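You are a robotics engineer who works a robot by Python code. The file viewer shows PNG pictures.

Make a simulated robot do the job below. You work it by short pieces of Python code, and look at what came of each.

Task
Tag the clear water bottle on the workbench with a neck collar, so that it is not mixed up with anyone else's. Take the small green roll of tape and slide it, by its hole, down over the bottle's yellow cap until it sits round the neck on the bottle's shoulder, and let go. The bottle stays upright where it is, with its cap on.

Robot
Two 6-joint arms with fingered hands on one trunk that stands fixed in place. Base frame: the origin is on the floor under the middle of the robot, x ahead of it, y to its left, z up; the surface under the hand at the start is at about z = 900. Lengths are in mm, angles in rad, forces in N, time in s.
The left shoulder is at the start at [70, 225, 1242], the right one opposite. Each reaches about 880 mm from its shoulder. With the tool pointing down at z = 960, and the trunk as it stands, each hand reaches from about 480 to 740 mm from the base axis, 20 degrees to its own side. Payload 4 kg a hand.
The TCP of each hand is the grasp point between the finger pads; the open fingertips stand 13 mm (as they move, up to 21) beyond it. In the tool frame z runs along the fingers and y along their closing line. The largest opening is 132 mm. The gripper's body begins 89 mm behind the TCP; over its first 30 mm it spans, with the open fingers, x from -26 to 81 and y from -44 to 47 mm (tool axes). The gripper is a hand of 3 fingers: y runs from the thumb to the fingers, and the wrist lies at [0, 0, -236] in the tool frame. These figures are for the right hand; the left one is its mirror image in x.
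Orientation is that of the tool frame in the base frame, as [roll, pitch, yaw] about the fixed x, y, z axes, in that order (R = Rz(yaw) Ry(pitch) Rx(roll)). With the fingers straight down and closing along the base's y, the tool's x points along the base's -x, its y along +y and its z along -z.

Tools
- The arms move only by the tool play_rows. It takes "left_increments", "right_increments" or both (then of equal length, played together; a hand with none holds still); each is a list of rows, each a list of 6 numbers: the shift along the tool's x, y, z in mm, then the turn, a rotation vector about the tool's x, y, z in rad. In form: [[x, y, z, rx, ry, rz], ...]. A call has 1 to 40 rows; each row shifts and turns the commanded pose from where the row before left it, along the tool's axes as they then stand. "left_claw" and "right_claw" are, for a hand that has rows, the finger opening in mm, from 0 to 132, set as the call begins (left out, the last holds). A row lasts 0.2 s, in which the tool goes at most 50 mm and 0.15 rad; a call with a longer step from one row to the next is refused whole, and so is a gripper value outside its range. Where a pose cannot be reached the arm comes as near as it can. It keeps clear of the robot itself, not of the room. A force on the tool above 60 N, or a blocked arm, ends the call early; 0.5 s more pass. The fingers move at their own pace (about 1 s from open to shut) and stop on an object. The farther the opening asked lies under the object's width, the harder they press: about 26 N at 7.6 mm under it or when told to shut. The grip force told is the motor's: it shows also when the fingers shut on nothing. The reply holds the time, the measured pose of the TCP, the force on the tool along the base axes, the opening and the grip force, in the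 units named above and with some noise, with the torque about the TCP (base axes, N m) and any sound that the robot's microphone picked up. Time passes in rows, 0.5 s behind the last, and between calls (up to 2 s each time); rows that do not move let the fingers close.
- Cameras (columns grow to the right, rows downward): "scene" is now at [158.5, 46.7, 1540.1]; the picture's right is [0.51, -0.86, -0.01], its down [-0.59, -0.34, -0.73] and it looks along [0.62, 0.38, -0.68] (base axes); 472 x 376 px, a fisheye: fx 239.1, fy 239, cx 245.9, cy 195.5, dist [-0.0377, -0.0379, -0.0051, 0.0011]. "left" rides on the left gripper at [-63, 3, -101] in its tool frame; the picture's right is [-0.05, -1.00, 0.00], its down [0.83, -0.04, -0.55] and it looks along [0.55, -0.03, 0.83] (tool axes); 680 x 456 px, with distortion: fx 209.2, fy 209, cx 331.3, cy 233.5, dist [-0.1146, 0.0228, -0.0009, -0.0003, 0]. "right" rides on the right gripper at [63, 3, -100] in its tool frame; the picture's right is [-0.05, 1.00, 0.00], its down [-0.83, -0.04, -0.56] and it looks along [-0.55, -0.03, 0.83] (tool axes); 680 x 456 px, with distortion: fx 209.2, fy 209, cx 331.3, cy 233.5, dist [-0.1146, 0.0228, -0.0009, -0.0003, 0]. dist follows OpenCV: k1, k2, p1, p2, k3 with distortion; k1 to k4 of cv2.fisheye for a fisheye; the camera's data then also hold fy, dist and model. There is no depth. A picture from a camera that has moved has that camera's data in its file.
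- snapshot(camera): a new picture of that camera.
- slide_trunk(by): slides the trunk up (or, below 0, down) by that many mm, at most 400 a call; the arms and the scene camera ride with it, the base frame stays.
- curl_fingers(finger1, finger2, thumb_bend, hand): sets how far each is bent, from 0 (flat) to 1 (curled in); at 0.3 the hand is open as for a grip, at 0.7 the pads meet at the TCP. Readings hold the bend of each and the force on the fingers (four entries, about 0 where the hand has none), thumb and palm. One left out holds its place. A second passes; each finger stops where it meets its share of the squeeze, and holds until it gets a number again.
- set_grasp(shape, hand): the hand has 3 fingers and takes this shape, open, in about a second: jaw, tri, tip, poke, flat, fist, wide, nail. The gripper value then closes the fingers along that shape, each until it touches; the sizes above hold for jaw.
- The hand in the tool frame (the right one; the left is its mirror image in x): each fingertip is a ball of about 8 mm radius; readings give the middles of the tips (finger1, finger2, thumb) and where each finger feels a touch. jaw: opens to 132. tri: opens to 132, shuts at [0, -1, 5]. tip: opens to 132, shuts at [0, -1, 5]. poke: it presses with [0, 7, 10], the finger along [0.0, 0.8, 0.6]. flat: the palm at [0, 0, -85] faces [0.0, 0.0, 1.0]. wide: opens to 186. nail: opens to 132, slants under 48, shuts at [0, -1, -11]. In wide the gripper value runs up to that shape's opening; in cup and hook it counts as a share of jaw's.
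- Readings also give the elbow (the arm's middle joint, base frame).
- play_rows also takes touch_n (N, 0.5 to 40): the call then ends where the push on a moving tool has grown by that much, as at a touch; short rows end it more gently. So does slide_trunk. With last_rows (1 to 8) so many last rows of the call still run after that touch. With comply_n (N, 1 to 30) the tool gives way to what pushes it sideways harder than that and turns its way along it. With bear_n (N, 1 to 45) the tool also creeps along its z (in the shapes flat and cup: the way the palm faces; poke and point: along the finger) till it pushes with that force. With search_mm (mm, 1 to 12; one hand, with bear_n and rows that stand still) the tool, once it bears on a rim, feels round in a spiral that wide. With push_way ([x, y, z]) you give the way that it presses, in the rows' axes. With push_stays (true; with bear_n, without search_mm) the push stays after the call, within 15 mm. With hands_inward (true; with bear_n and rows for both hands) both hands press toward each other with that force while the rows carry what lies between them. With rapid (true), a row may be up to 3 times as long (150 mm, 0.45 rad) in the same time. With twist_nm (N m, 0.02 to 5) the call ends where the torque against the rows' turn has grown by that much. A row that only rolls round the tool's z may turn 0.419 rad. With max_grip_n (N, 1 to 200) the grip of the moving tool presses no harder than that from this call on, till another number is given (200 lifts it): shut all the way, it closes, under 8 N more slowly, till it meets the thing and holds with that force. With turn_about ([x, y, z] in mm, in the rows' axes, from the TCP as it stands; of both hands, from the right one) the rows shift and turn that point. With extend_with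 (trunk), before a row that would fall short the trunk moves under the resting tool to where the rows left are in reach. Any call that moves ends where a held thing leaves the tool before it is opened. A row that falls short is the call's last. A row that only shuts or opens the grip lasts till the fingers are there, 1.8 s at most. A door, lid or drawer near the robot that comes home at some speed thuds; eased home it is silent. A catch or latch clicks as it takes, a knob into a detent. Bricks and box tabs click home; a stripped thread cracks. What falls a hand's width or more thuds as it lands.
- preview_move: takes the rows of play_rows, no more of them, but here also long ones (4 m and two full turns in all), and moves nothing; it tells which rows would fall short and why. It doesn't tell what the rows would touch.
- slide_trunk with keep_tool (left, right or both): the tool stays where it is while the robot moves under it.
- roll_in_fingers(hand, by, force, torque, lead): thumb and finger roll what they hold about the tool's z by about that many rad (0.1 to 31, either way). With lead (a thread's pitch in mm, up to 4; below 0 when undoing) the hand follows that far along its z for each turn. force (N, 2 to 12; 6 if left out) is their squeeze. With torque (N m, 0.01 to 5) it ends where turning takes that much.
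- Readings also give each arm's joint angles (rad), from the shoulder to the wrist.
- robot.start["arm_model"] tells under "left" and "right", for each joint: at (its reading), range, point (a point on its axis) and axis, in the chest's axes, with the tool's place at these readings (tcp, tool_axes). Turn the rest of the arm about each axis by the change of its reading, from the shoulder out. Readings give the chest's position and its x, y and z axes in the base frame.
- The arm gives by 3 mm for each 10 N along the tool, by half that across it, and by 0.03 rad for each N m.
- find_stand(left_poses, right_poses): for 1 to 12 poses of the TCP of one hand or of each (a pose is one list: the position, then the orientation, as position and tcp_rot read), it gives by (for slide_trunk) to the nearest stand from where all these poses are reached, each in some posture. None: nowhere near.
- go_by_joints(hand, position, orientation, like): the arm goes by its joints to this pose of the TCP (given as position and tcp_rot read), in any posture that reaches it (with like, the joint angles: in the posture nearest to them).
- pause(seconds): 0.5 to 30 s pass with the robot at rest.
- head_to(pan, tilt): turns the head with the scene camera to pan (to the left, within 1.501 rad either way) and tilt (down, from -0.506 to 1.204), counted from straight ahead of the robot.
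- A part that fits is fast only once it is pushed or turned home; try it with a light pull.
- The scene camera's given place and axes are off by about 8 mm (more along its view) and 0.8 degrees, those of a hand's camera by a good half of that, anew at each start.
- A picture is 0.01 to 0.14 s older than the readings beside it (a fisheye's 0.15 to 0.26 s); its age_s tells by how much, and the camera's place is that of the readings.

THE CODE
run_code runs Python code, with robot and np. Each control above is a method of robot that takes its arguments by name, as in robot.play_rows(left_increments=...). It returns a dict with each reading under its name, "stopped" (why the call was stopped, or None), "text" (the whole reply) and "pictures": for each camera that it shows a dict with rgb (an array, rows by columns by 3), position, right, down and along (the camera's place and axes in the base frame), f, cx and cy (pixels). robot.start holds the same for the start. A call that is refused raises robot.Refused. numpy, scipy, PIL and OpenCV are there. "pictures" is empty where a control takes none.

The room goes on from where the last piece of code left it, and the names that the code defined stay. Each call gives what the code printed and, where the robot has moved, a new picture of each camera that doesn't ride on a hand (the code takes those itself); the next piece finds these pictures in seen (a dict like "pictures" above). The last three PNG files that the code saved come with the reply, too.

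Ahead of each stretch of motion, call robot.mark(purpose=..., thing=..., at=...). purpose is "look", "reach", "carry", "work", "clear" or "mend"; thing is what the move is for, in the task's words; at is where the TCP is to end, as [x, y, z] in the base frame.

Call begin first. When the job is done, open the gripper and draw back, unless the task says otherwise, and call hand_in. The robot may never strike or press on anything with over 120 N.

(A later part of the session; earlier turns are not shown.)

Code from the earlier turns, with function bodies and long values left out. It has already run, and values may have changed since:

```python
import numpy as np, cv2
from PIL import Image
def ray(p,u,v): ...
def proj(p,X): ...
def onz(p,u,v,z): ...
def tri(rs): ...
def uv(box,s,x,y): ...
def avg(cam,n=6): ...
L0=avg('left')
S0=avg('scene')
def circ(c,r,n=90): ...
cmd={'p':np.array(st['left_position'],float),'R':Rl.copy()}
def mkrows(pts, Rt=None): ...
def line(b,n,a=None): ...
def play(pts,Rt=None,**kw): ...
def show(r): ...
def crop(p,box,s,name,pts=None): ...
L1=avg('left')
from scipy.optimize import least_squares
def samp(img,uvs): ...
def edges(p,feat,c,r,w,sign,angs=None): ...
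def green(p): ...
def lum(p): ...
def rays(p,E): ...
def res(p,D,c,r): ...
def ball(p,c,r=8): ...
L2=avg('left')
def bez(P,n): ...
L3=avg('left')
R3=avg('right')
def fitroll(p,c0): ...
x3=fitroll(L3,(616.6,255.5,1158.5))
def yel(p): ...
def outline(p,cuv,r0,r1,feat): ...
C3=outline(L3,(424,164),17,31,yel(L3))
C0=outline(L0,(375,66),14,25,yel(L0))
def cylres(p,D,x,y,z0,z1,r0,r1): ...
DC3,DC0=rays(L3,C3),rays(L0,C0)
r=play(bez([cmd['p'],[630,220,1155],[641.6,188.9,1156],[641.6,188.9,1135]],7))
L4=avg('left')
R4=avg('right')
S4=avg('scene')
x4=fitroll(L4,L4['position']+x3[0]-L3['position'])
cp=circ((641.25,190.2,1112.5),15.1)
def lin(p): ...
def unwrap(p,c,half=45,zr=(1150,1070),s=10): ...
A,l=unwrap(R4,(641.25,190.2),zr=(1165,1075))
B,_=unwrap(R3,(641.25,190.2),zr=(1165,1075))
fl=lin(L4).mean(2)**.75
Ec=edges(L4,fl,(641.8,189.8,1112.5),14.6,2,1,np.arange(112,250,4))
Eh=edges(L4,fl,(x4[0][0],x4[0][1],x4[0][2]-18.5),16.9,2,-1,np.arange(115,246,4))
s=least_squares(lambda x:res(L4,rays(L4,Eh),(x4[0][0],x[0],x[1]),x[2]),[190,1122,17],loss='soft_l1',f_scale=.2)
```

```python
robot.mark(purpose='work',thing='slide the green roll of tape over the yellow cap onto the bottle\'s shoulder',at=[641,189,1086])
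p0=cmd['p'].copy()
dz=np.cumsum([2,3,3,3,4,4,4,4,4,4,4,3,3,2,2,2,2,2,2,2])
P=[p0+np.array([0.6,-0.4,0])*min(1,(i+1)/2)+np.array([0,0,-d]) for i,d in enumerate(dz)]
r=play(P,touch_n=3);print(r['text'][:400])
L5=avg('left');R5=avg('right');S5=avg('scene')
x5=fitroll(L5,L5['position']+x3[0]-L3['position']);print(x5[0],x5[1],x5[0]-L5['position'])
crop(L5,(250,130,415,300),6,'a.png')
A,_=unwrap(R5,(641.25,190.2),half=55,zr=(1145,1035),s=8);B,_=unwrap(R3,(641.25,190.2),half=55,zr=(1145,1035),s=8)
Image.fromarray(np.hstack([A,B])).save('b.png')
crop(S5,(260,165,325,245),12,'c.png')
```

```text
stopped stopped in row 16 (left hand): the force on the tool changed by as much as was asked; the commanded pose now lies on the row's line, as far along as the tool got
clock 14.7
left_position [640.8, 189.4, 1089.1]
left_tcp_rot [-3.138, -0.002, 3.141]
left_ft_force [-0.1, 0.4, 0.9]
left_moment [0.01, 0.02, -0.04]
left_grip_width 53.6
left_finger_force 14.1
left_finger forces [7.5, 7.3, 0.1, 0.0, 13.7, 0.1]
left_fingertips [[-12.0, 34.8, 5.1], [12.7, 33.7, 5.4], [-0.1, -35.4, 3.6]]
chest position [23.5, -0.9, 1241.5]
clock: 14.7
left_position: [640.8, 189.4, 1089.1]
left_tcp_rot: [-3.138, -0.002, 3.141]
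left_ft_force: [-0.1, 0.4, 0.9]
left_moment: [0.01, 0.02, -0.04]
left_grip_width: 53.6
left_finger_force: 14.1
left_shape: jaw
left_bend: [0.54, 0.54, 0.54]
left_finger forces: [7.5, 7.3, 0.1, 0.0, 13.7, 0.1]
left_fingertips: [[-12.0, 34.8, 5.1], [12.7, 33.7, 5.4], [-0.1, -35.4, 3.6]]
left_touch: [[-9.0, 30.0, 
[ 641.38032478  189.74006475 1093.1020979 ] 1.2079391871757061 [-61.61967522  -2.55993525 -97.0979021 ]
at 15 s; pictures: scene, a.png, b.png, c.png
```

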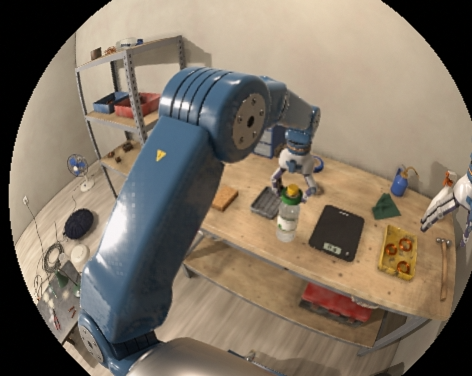

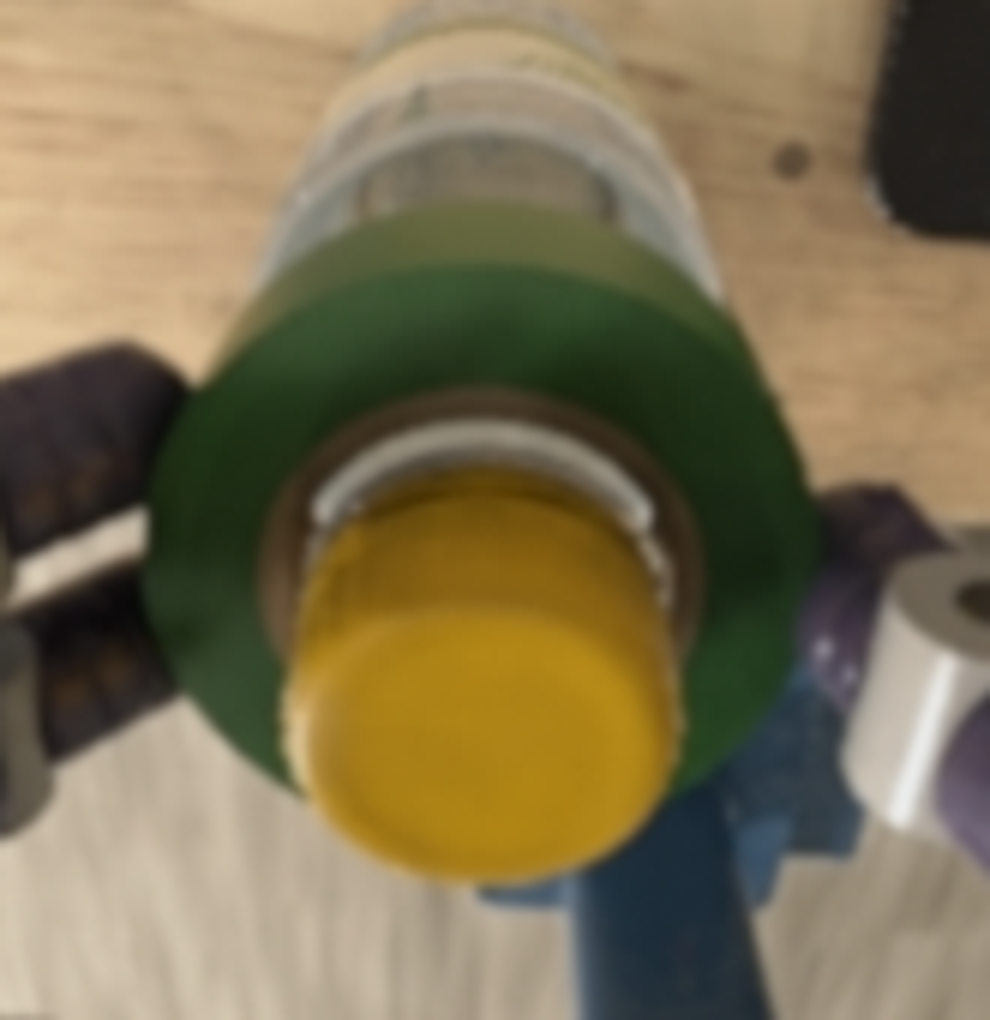

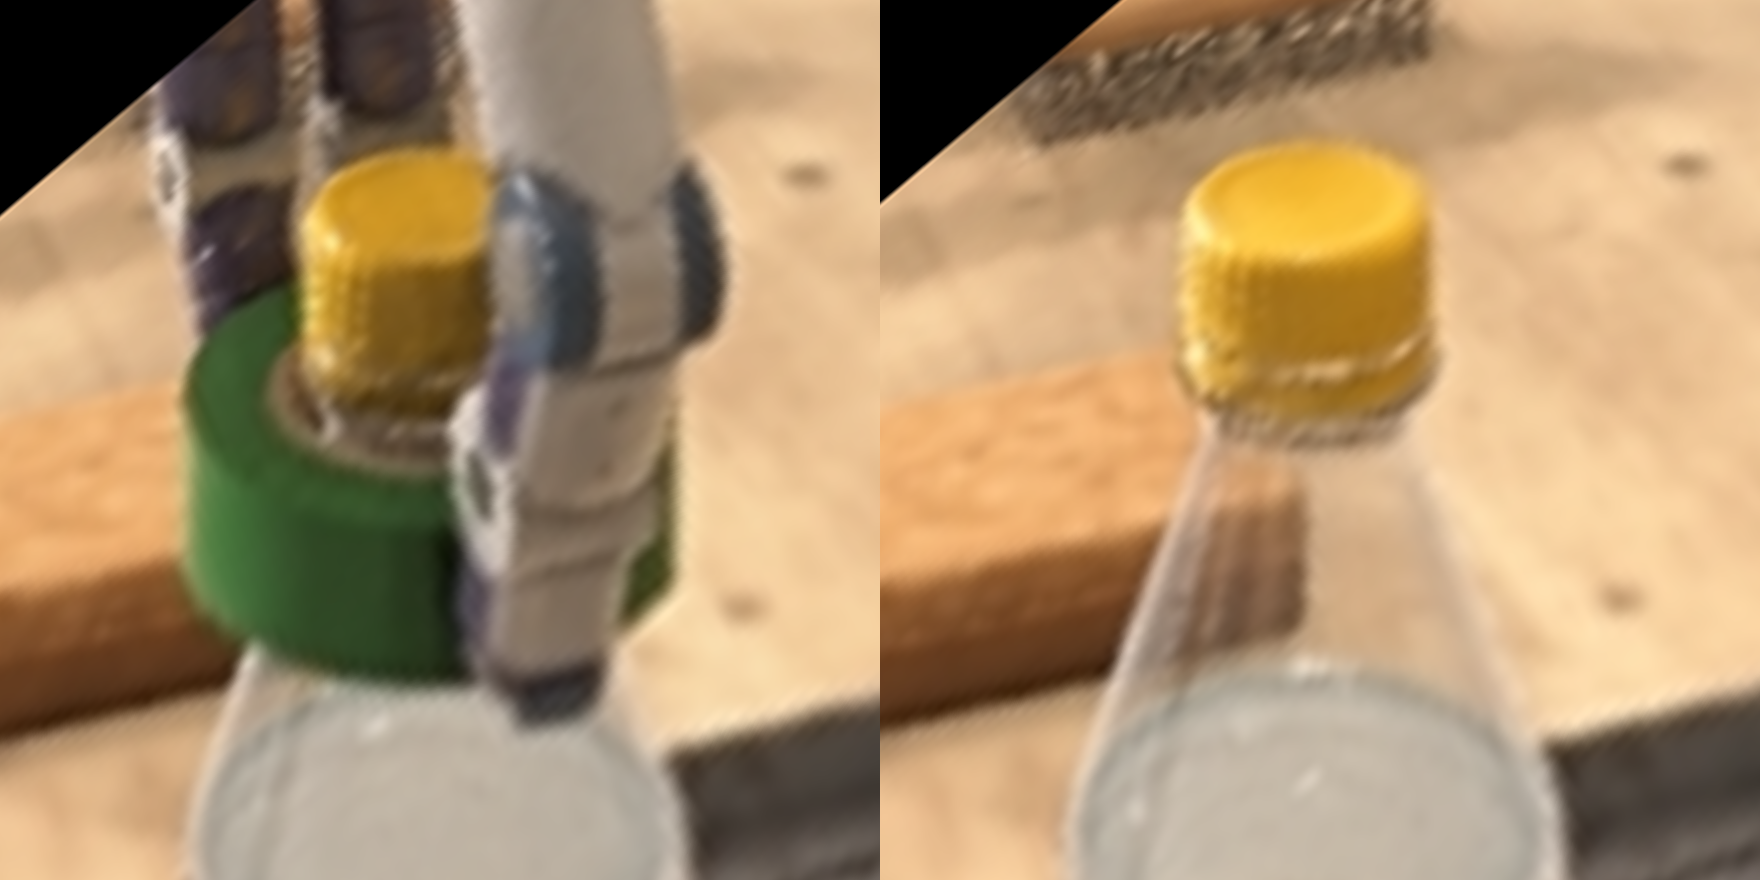

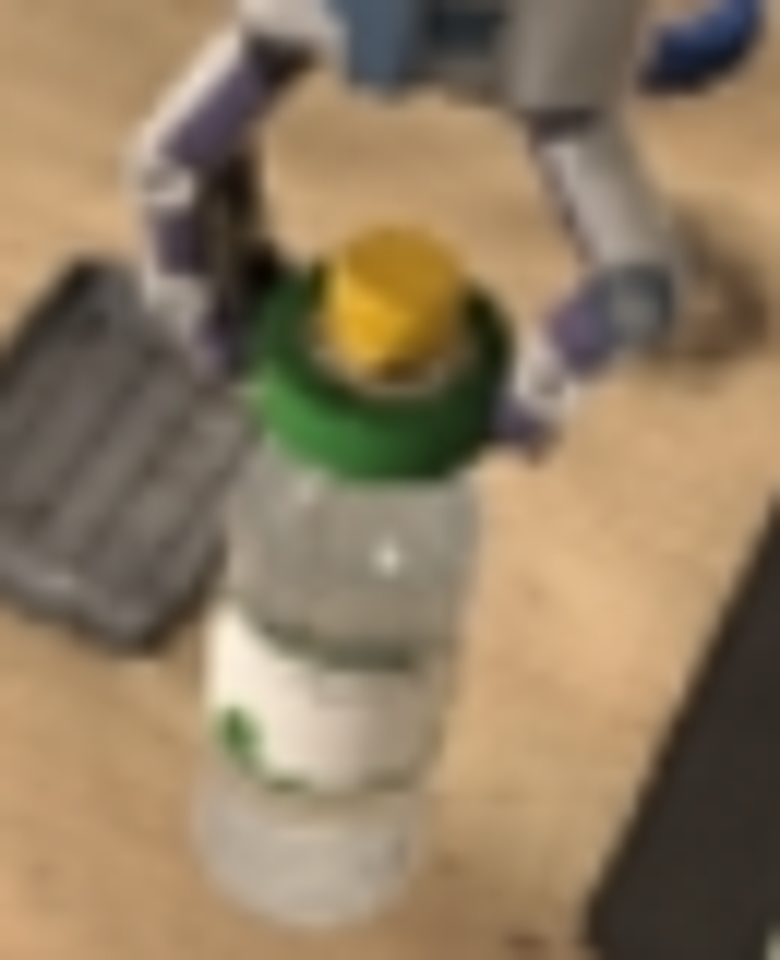

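```python
cmd['p']=np.array(r['left_position'],float)
robot.mark(purpose='clear',thing='small green roll of tape on the bottle',at=[580,215,1230])
r=play([cmd['p'].copy()],left_claw=90)
if r['stopped'] is None and r['left_grip_width']>80:
    p=cmd['p'].copy()
    r=play(bez([p,p+[0,0,90],p+[0,0,125],[580,215,1230]],9))
L6=avg('left');R6=avg('right');S6=avg('scene')
crop(L6,(200,0,540,230),4,'a.png')
A,_=unwrap(R6,(641.25,190.2),half=60,zr=(1145,880),s=4);B,_=unwrap(R3,(641.25,190.2),half=60,zr=(1145,880),s=4)
Image.fromarray(np.hstack([A,B])).save('b.png')
Image.fromarray(np.hstack([cv2.resize(q['rgb'][150:275,195:375],None,fx=5,fy=5,interpolation=cv2.INTER_CUBIC) for q in (S6,S0)])).save('c.png')
```

```text
stopped None
clock 15.8
left_position [639.4, 188.4, 1089.3]
left_tcp_rot [-3.138, -0.002, -3.14]
left_ft_force [-0.1, -0.1, 0.2]
left_moment [0.01, -0.02, 0.01]
left_grip_width 87.2
left_finger_force 0.1
left_finger forces [0.1, 0.0, 0.0, 0.0, 0.0, 0.1]
left_fingertips [[-11.7, 52.6, 6.4], [11.4, 53.1, 5.8], [0.1, -53.6, 4.1]]
chest position [23.7, -0.8, 1241.5]
stopped None
clock 18.1
left_position [578.3, 214.9, 1230.1]
left_tcp_rot [-3.138, 0.0, 3.141]
left_ft_force [-0.1, 0.0, -0.4]
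left_moment [-0.05, -0.02, 0.02]
left_grip_width 87.8
left_finger_force 0.0
left_finger forces [0.0, 0.1, 0.0, 0.1, 0.0, 0.1]
left_fingertips [[-11.7, 52.6, 6.4], [11.4, 53.1, 5.8], [0.1, -53.6, 4.1]]
chest position [23.8, -0.9, 1241.5]
at 18 s; pictures: scene, a.png, b.png, c.png
```

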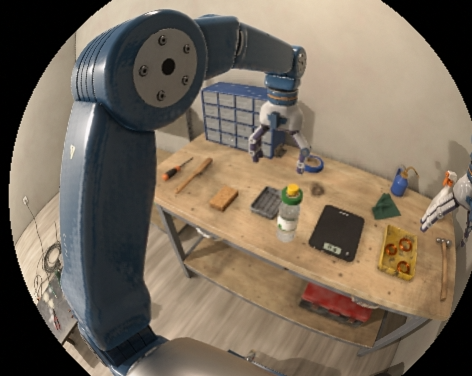

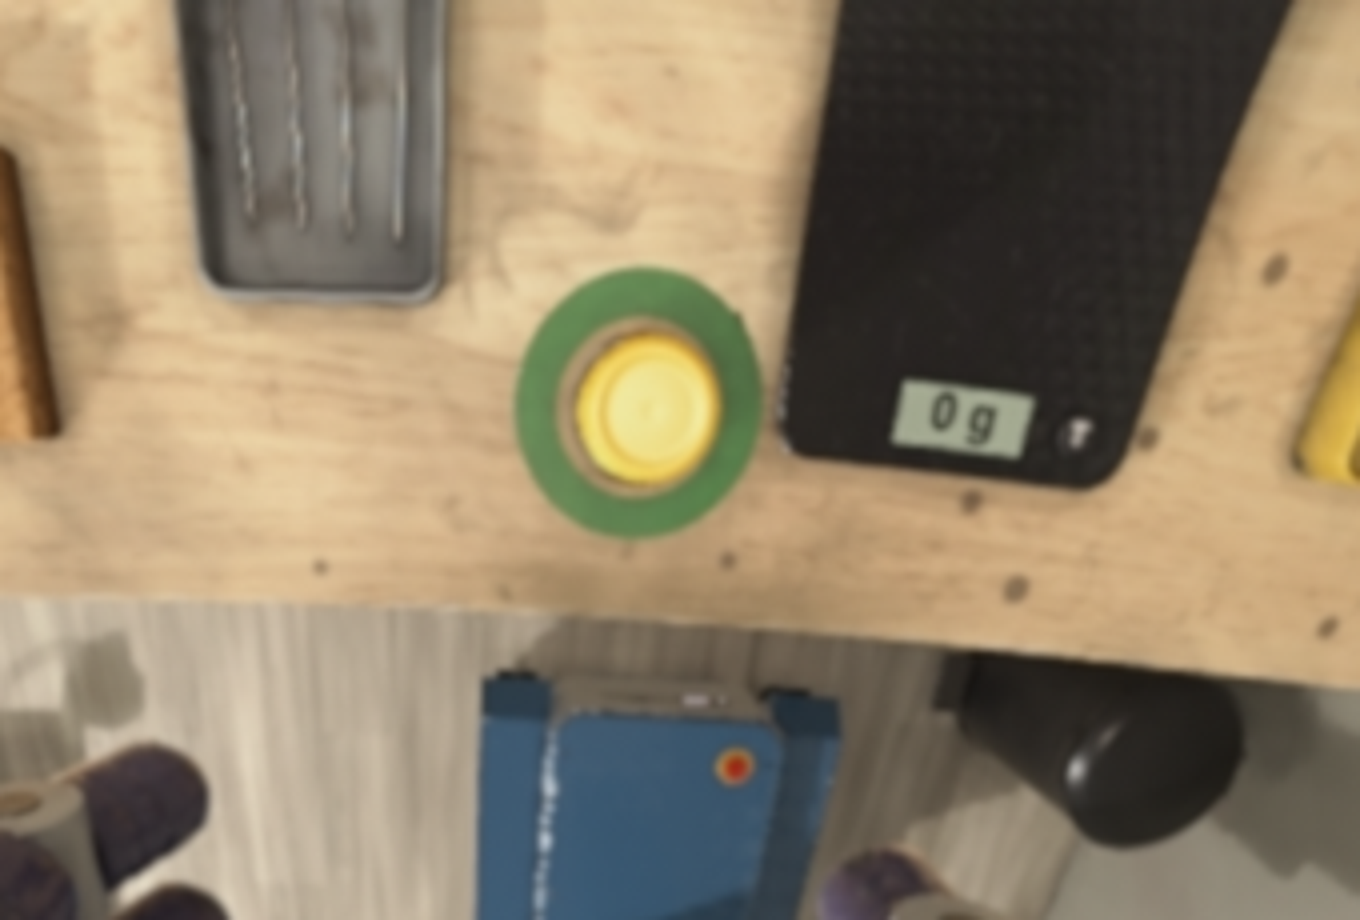

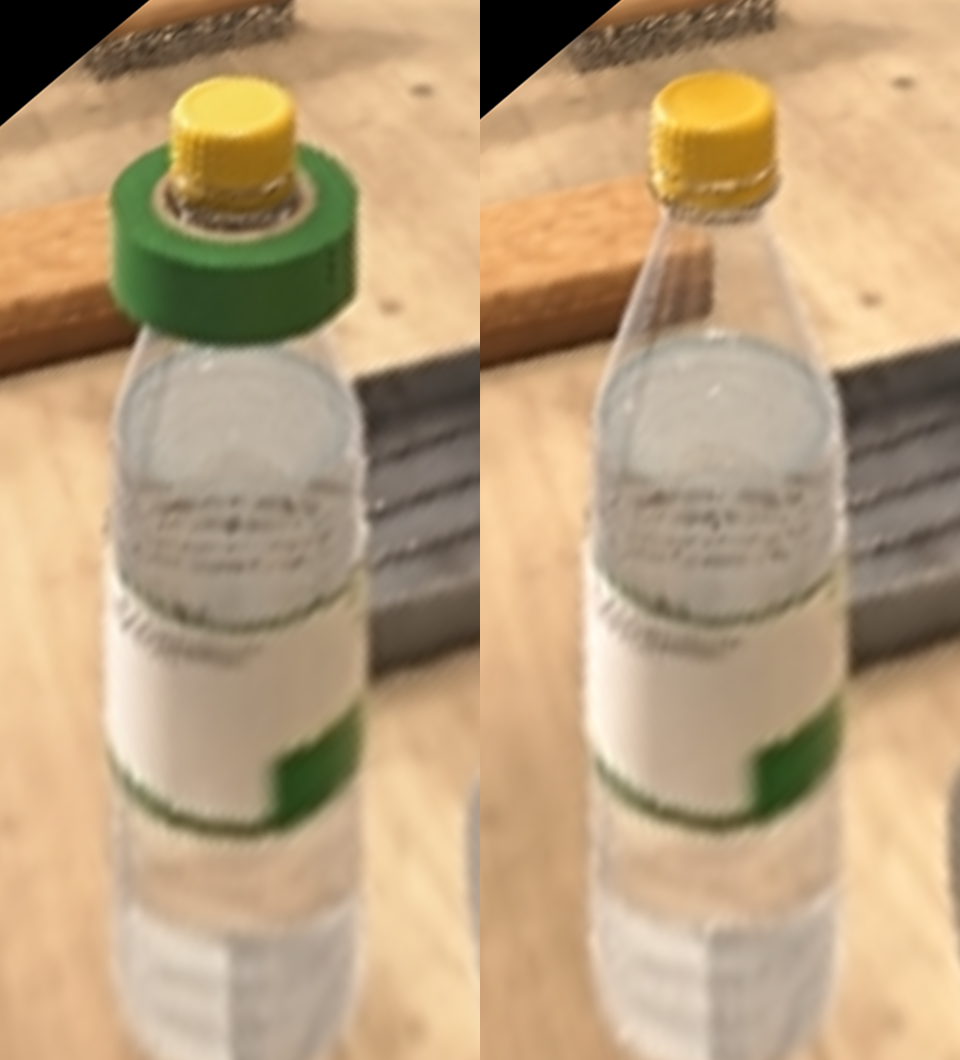

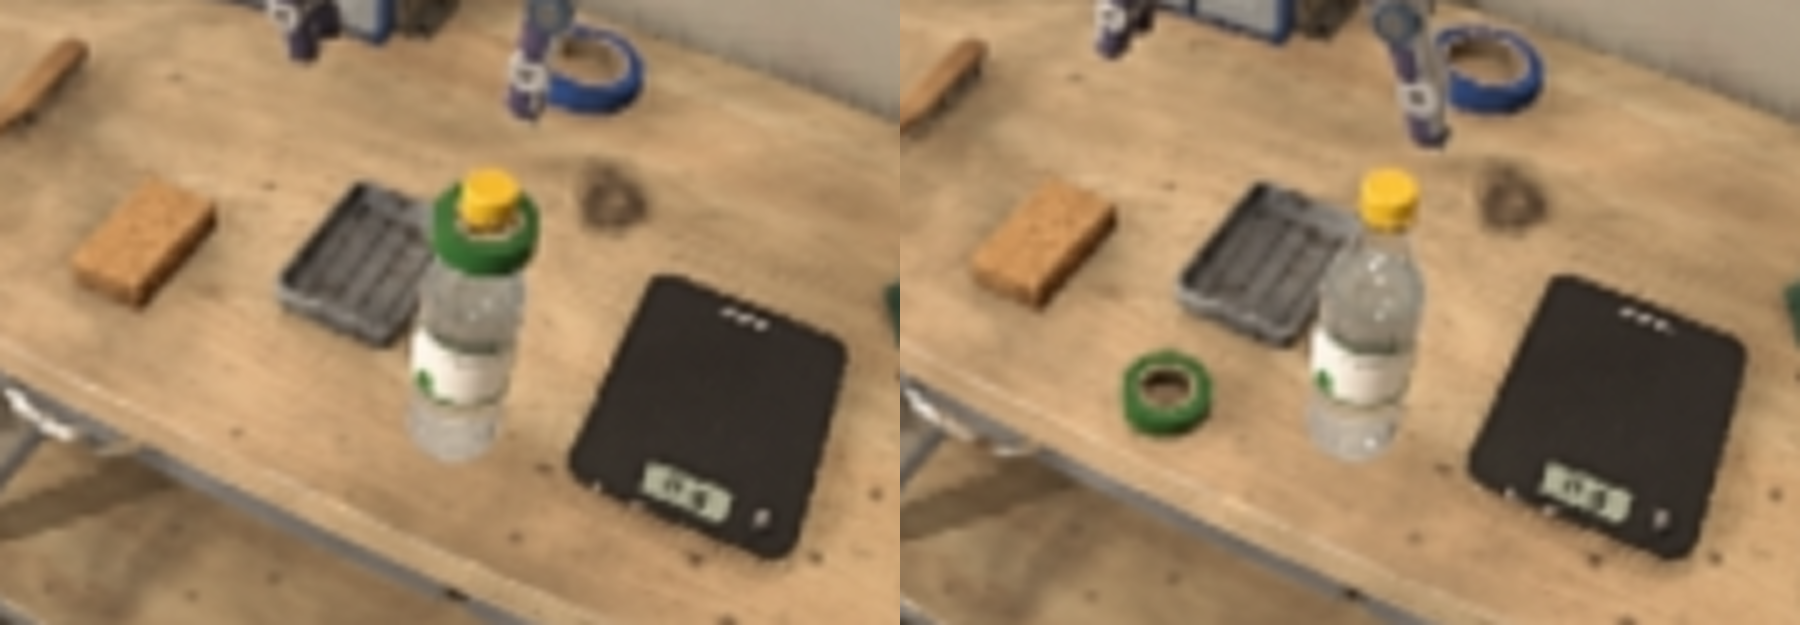

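Request:
hand_in()

```text
Handed in.
```

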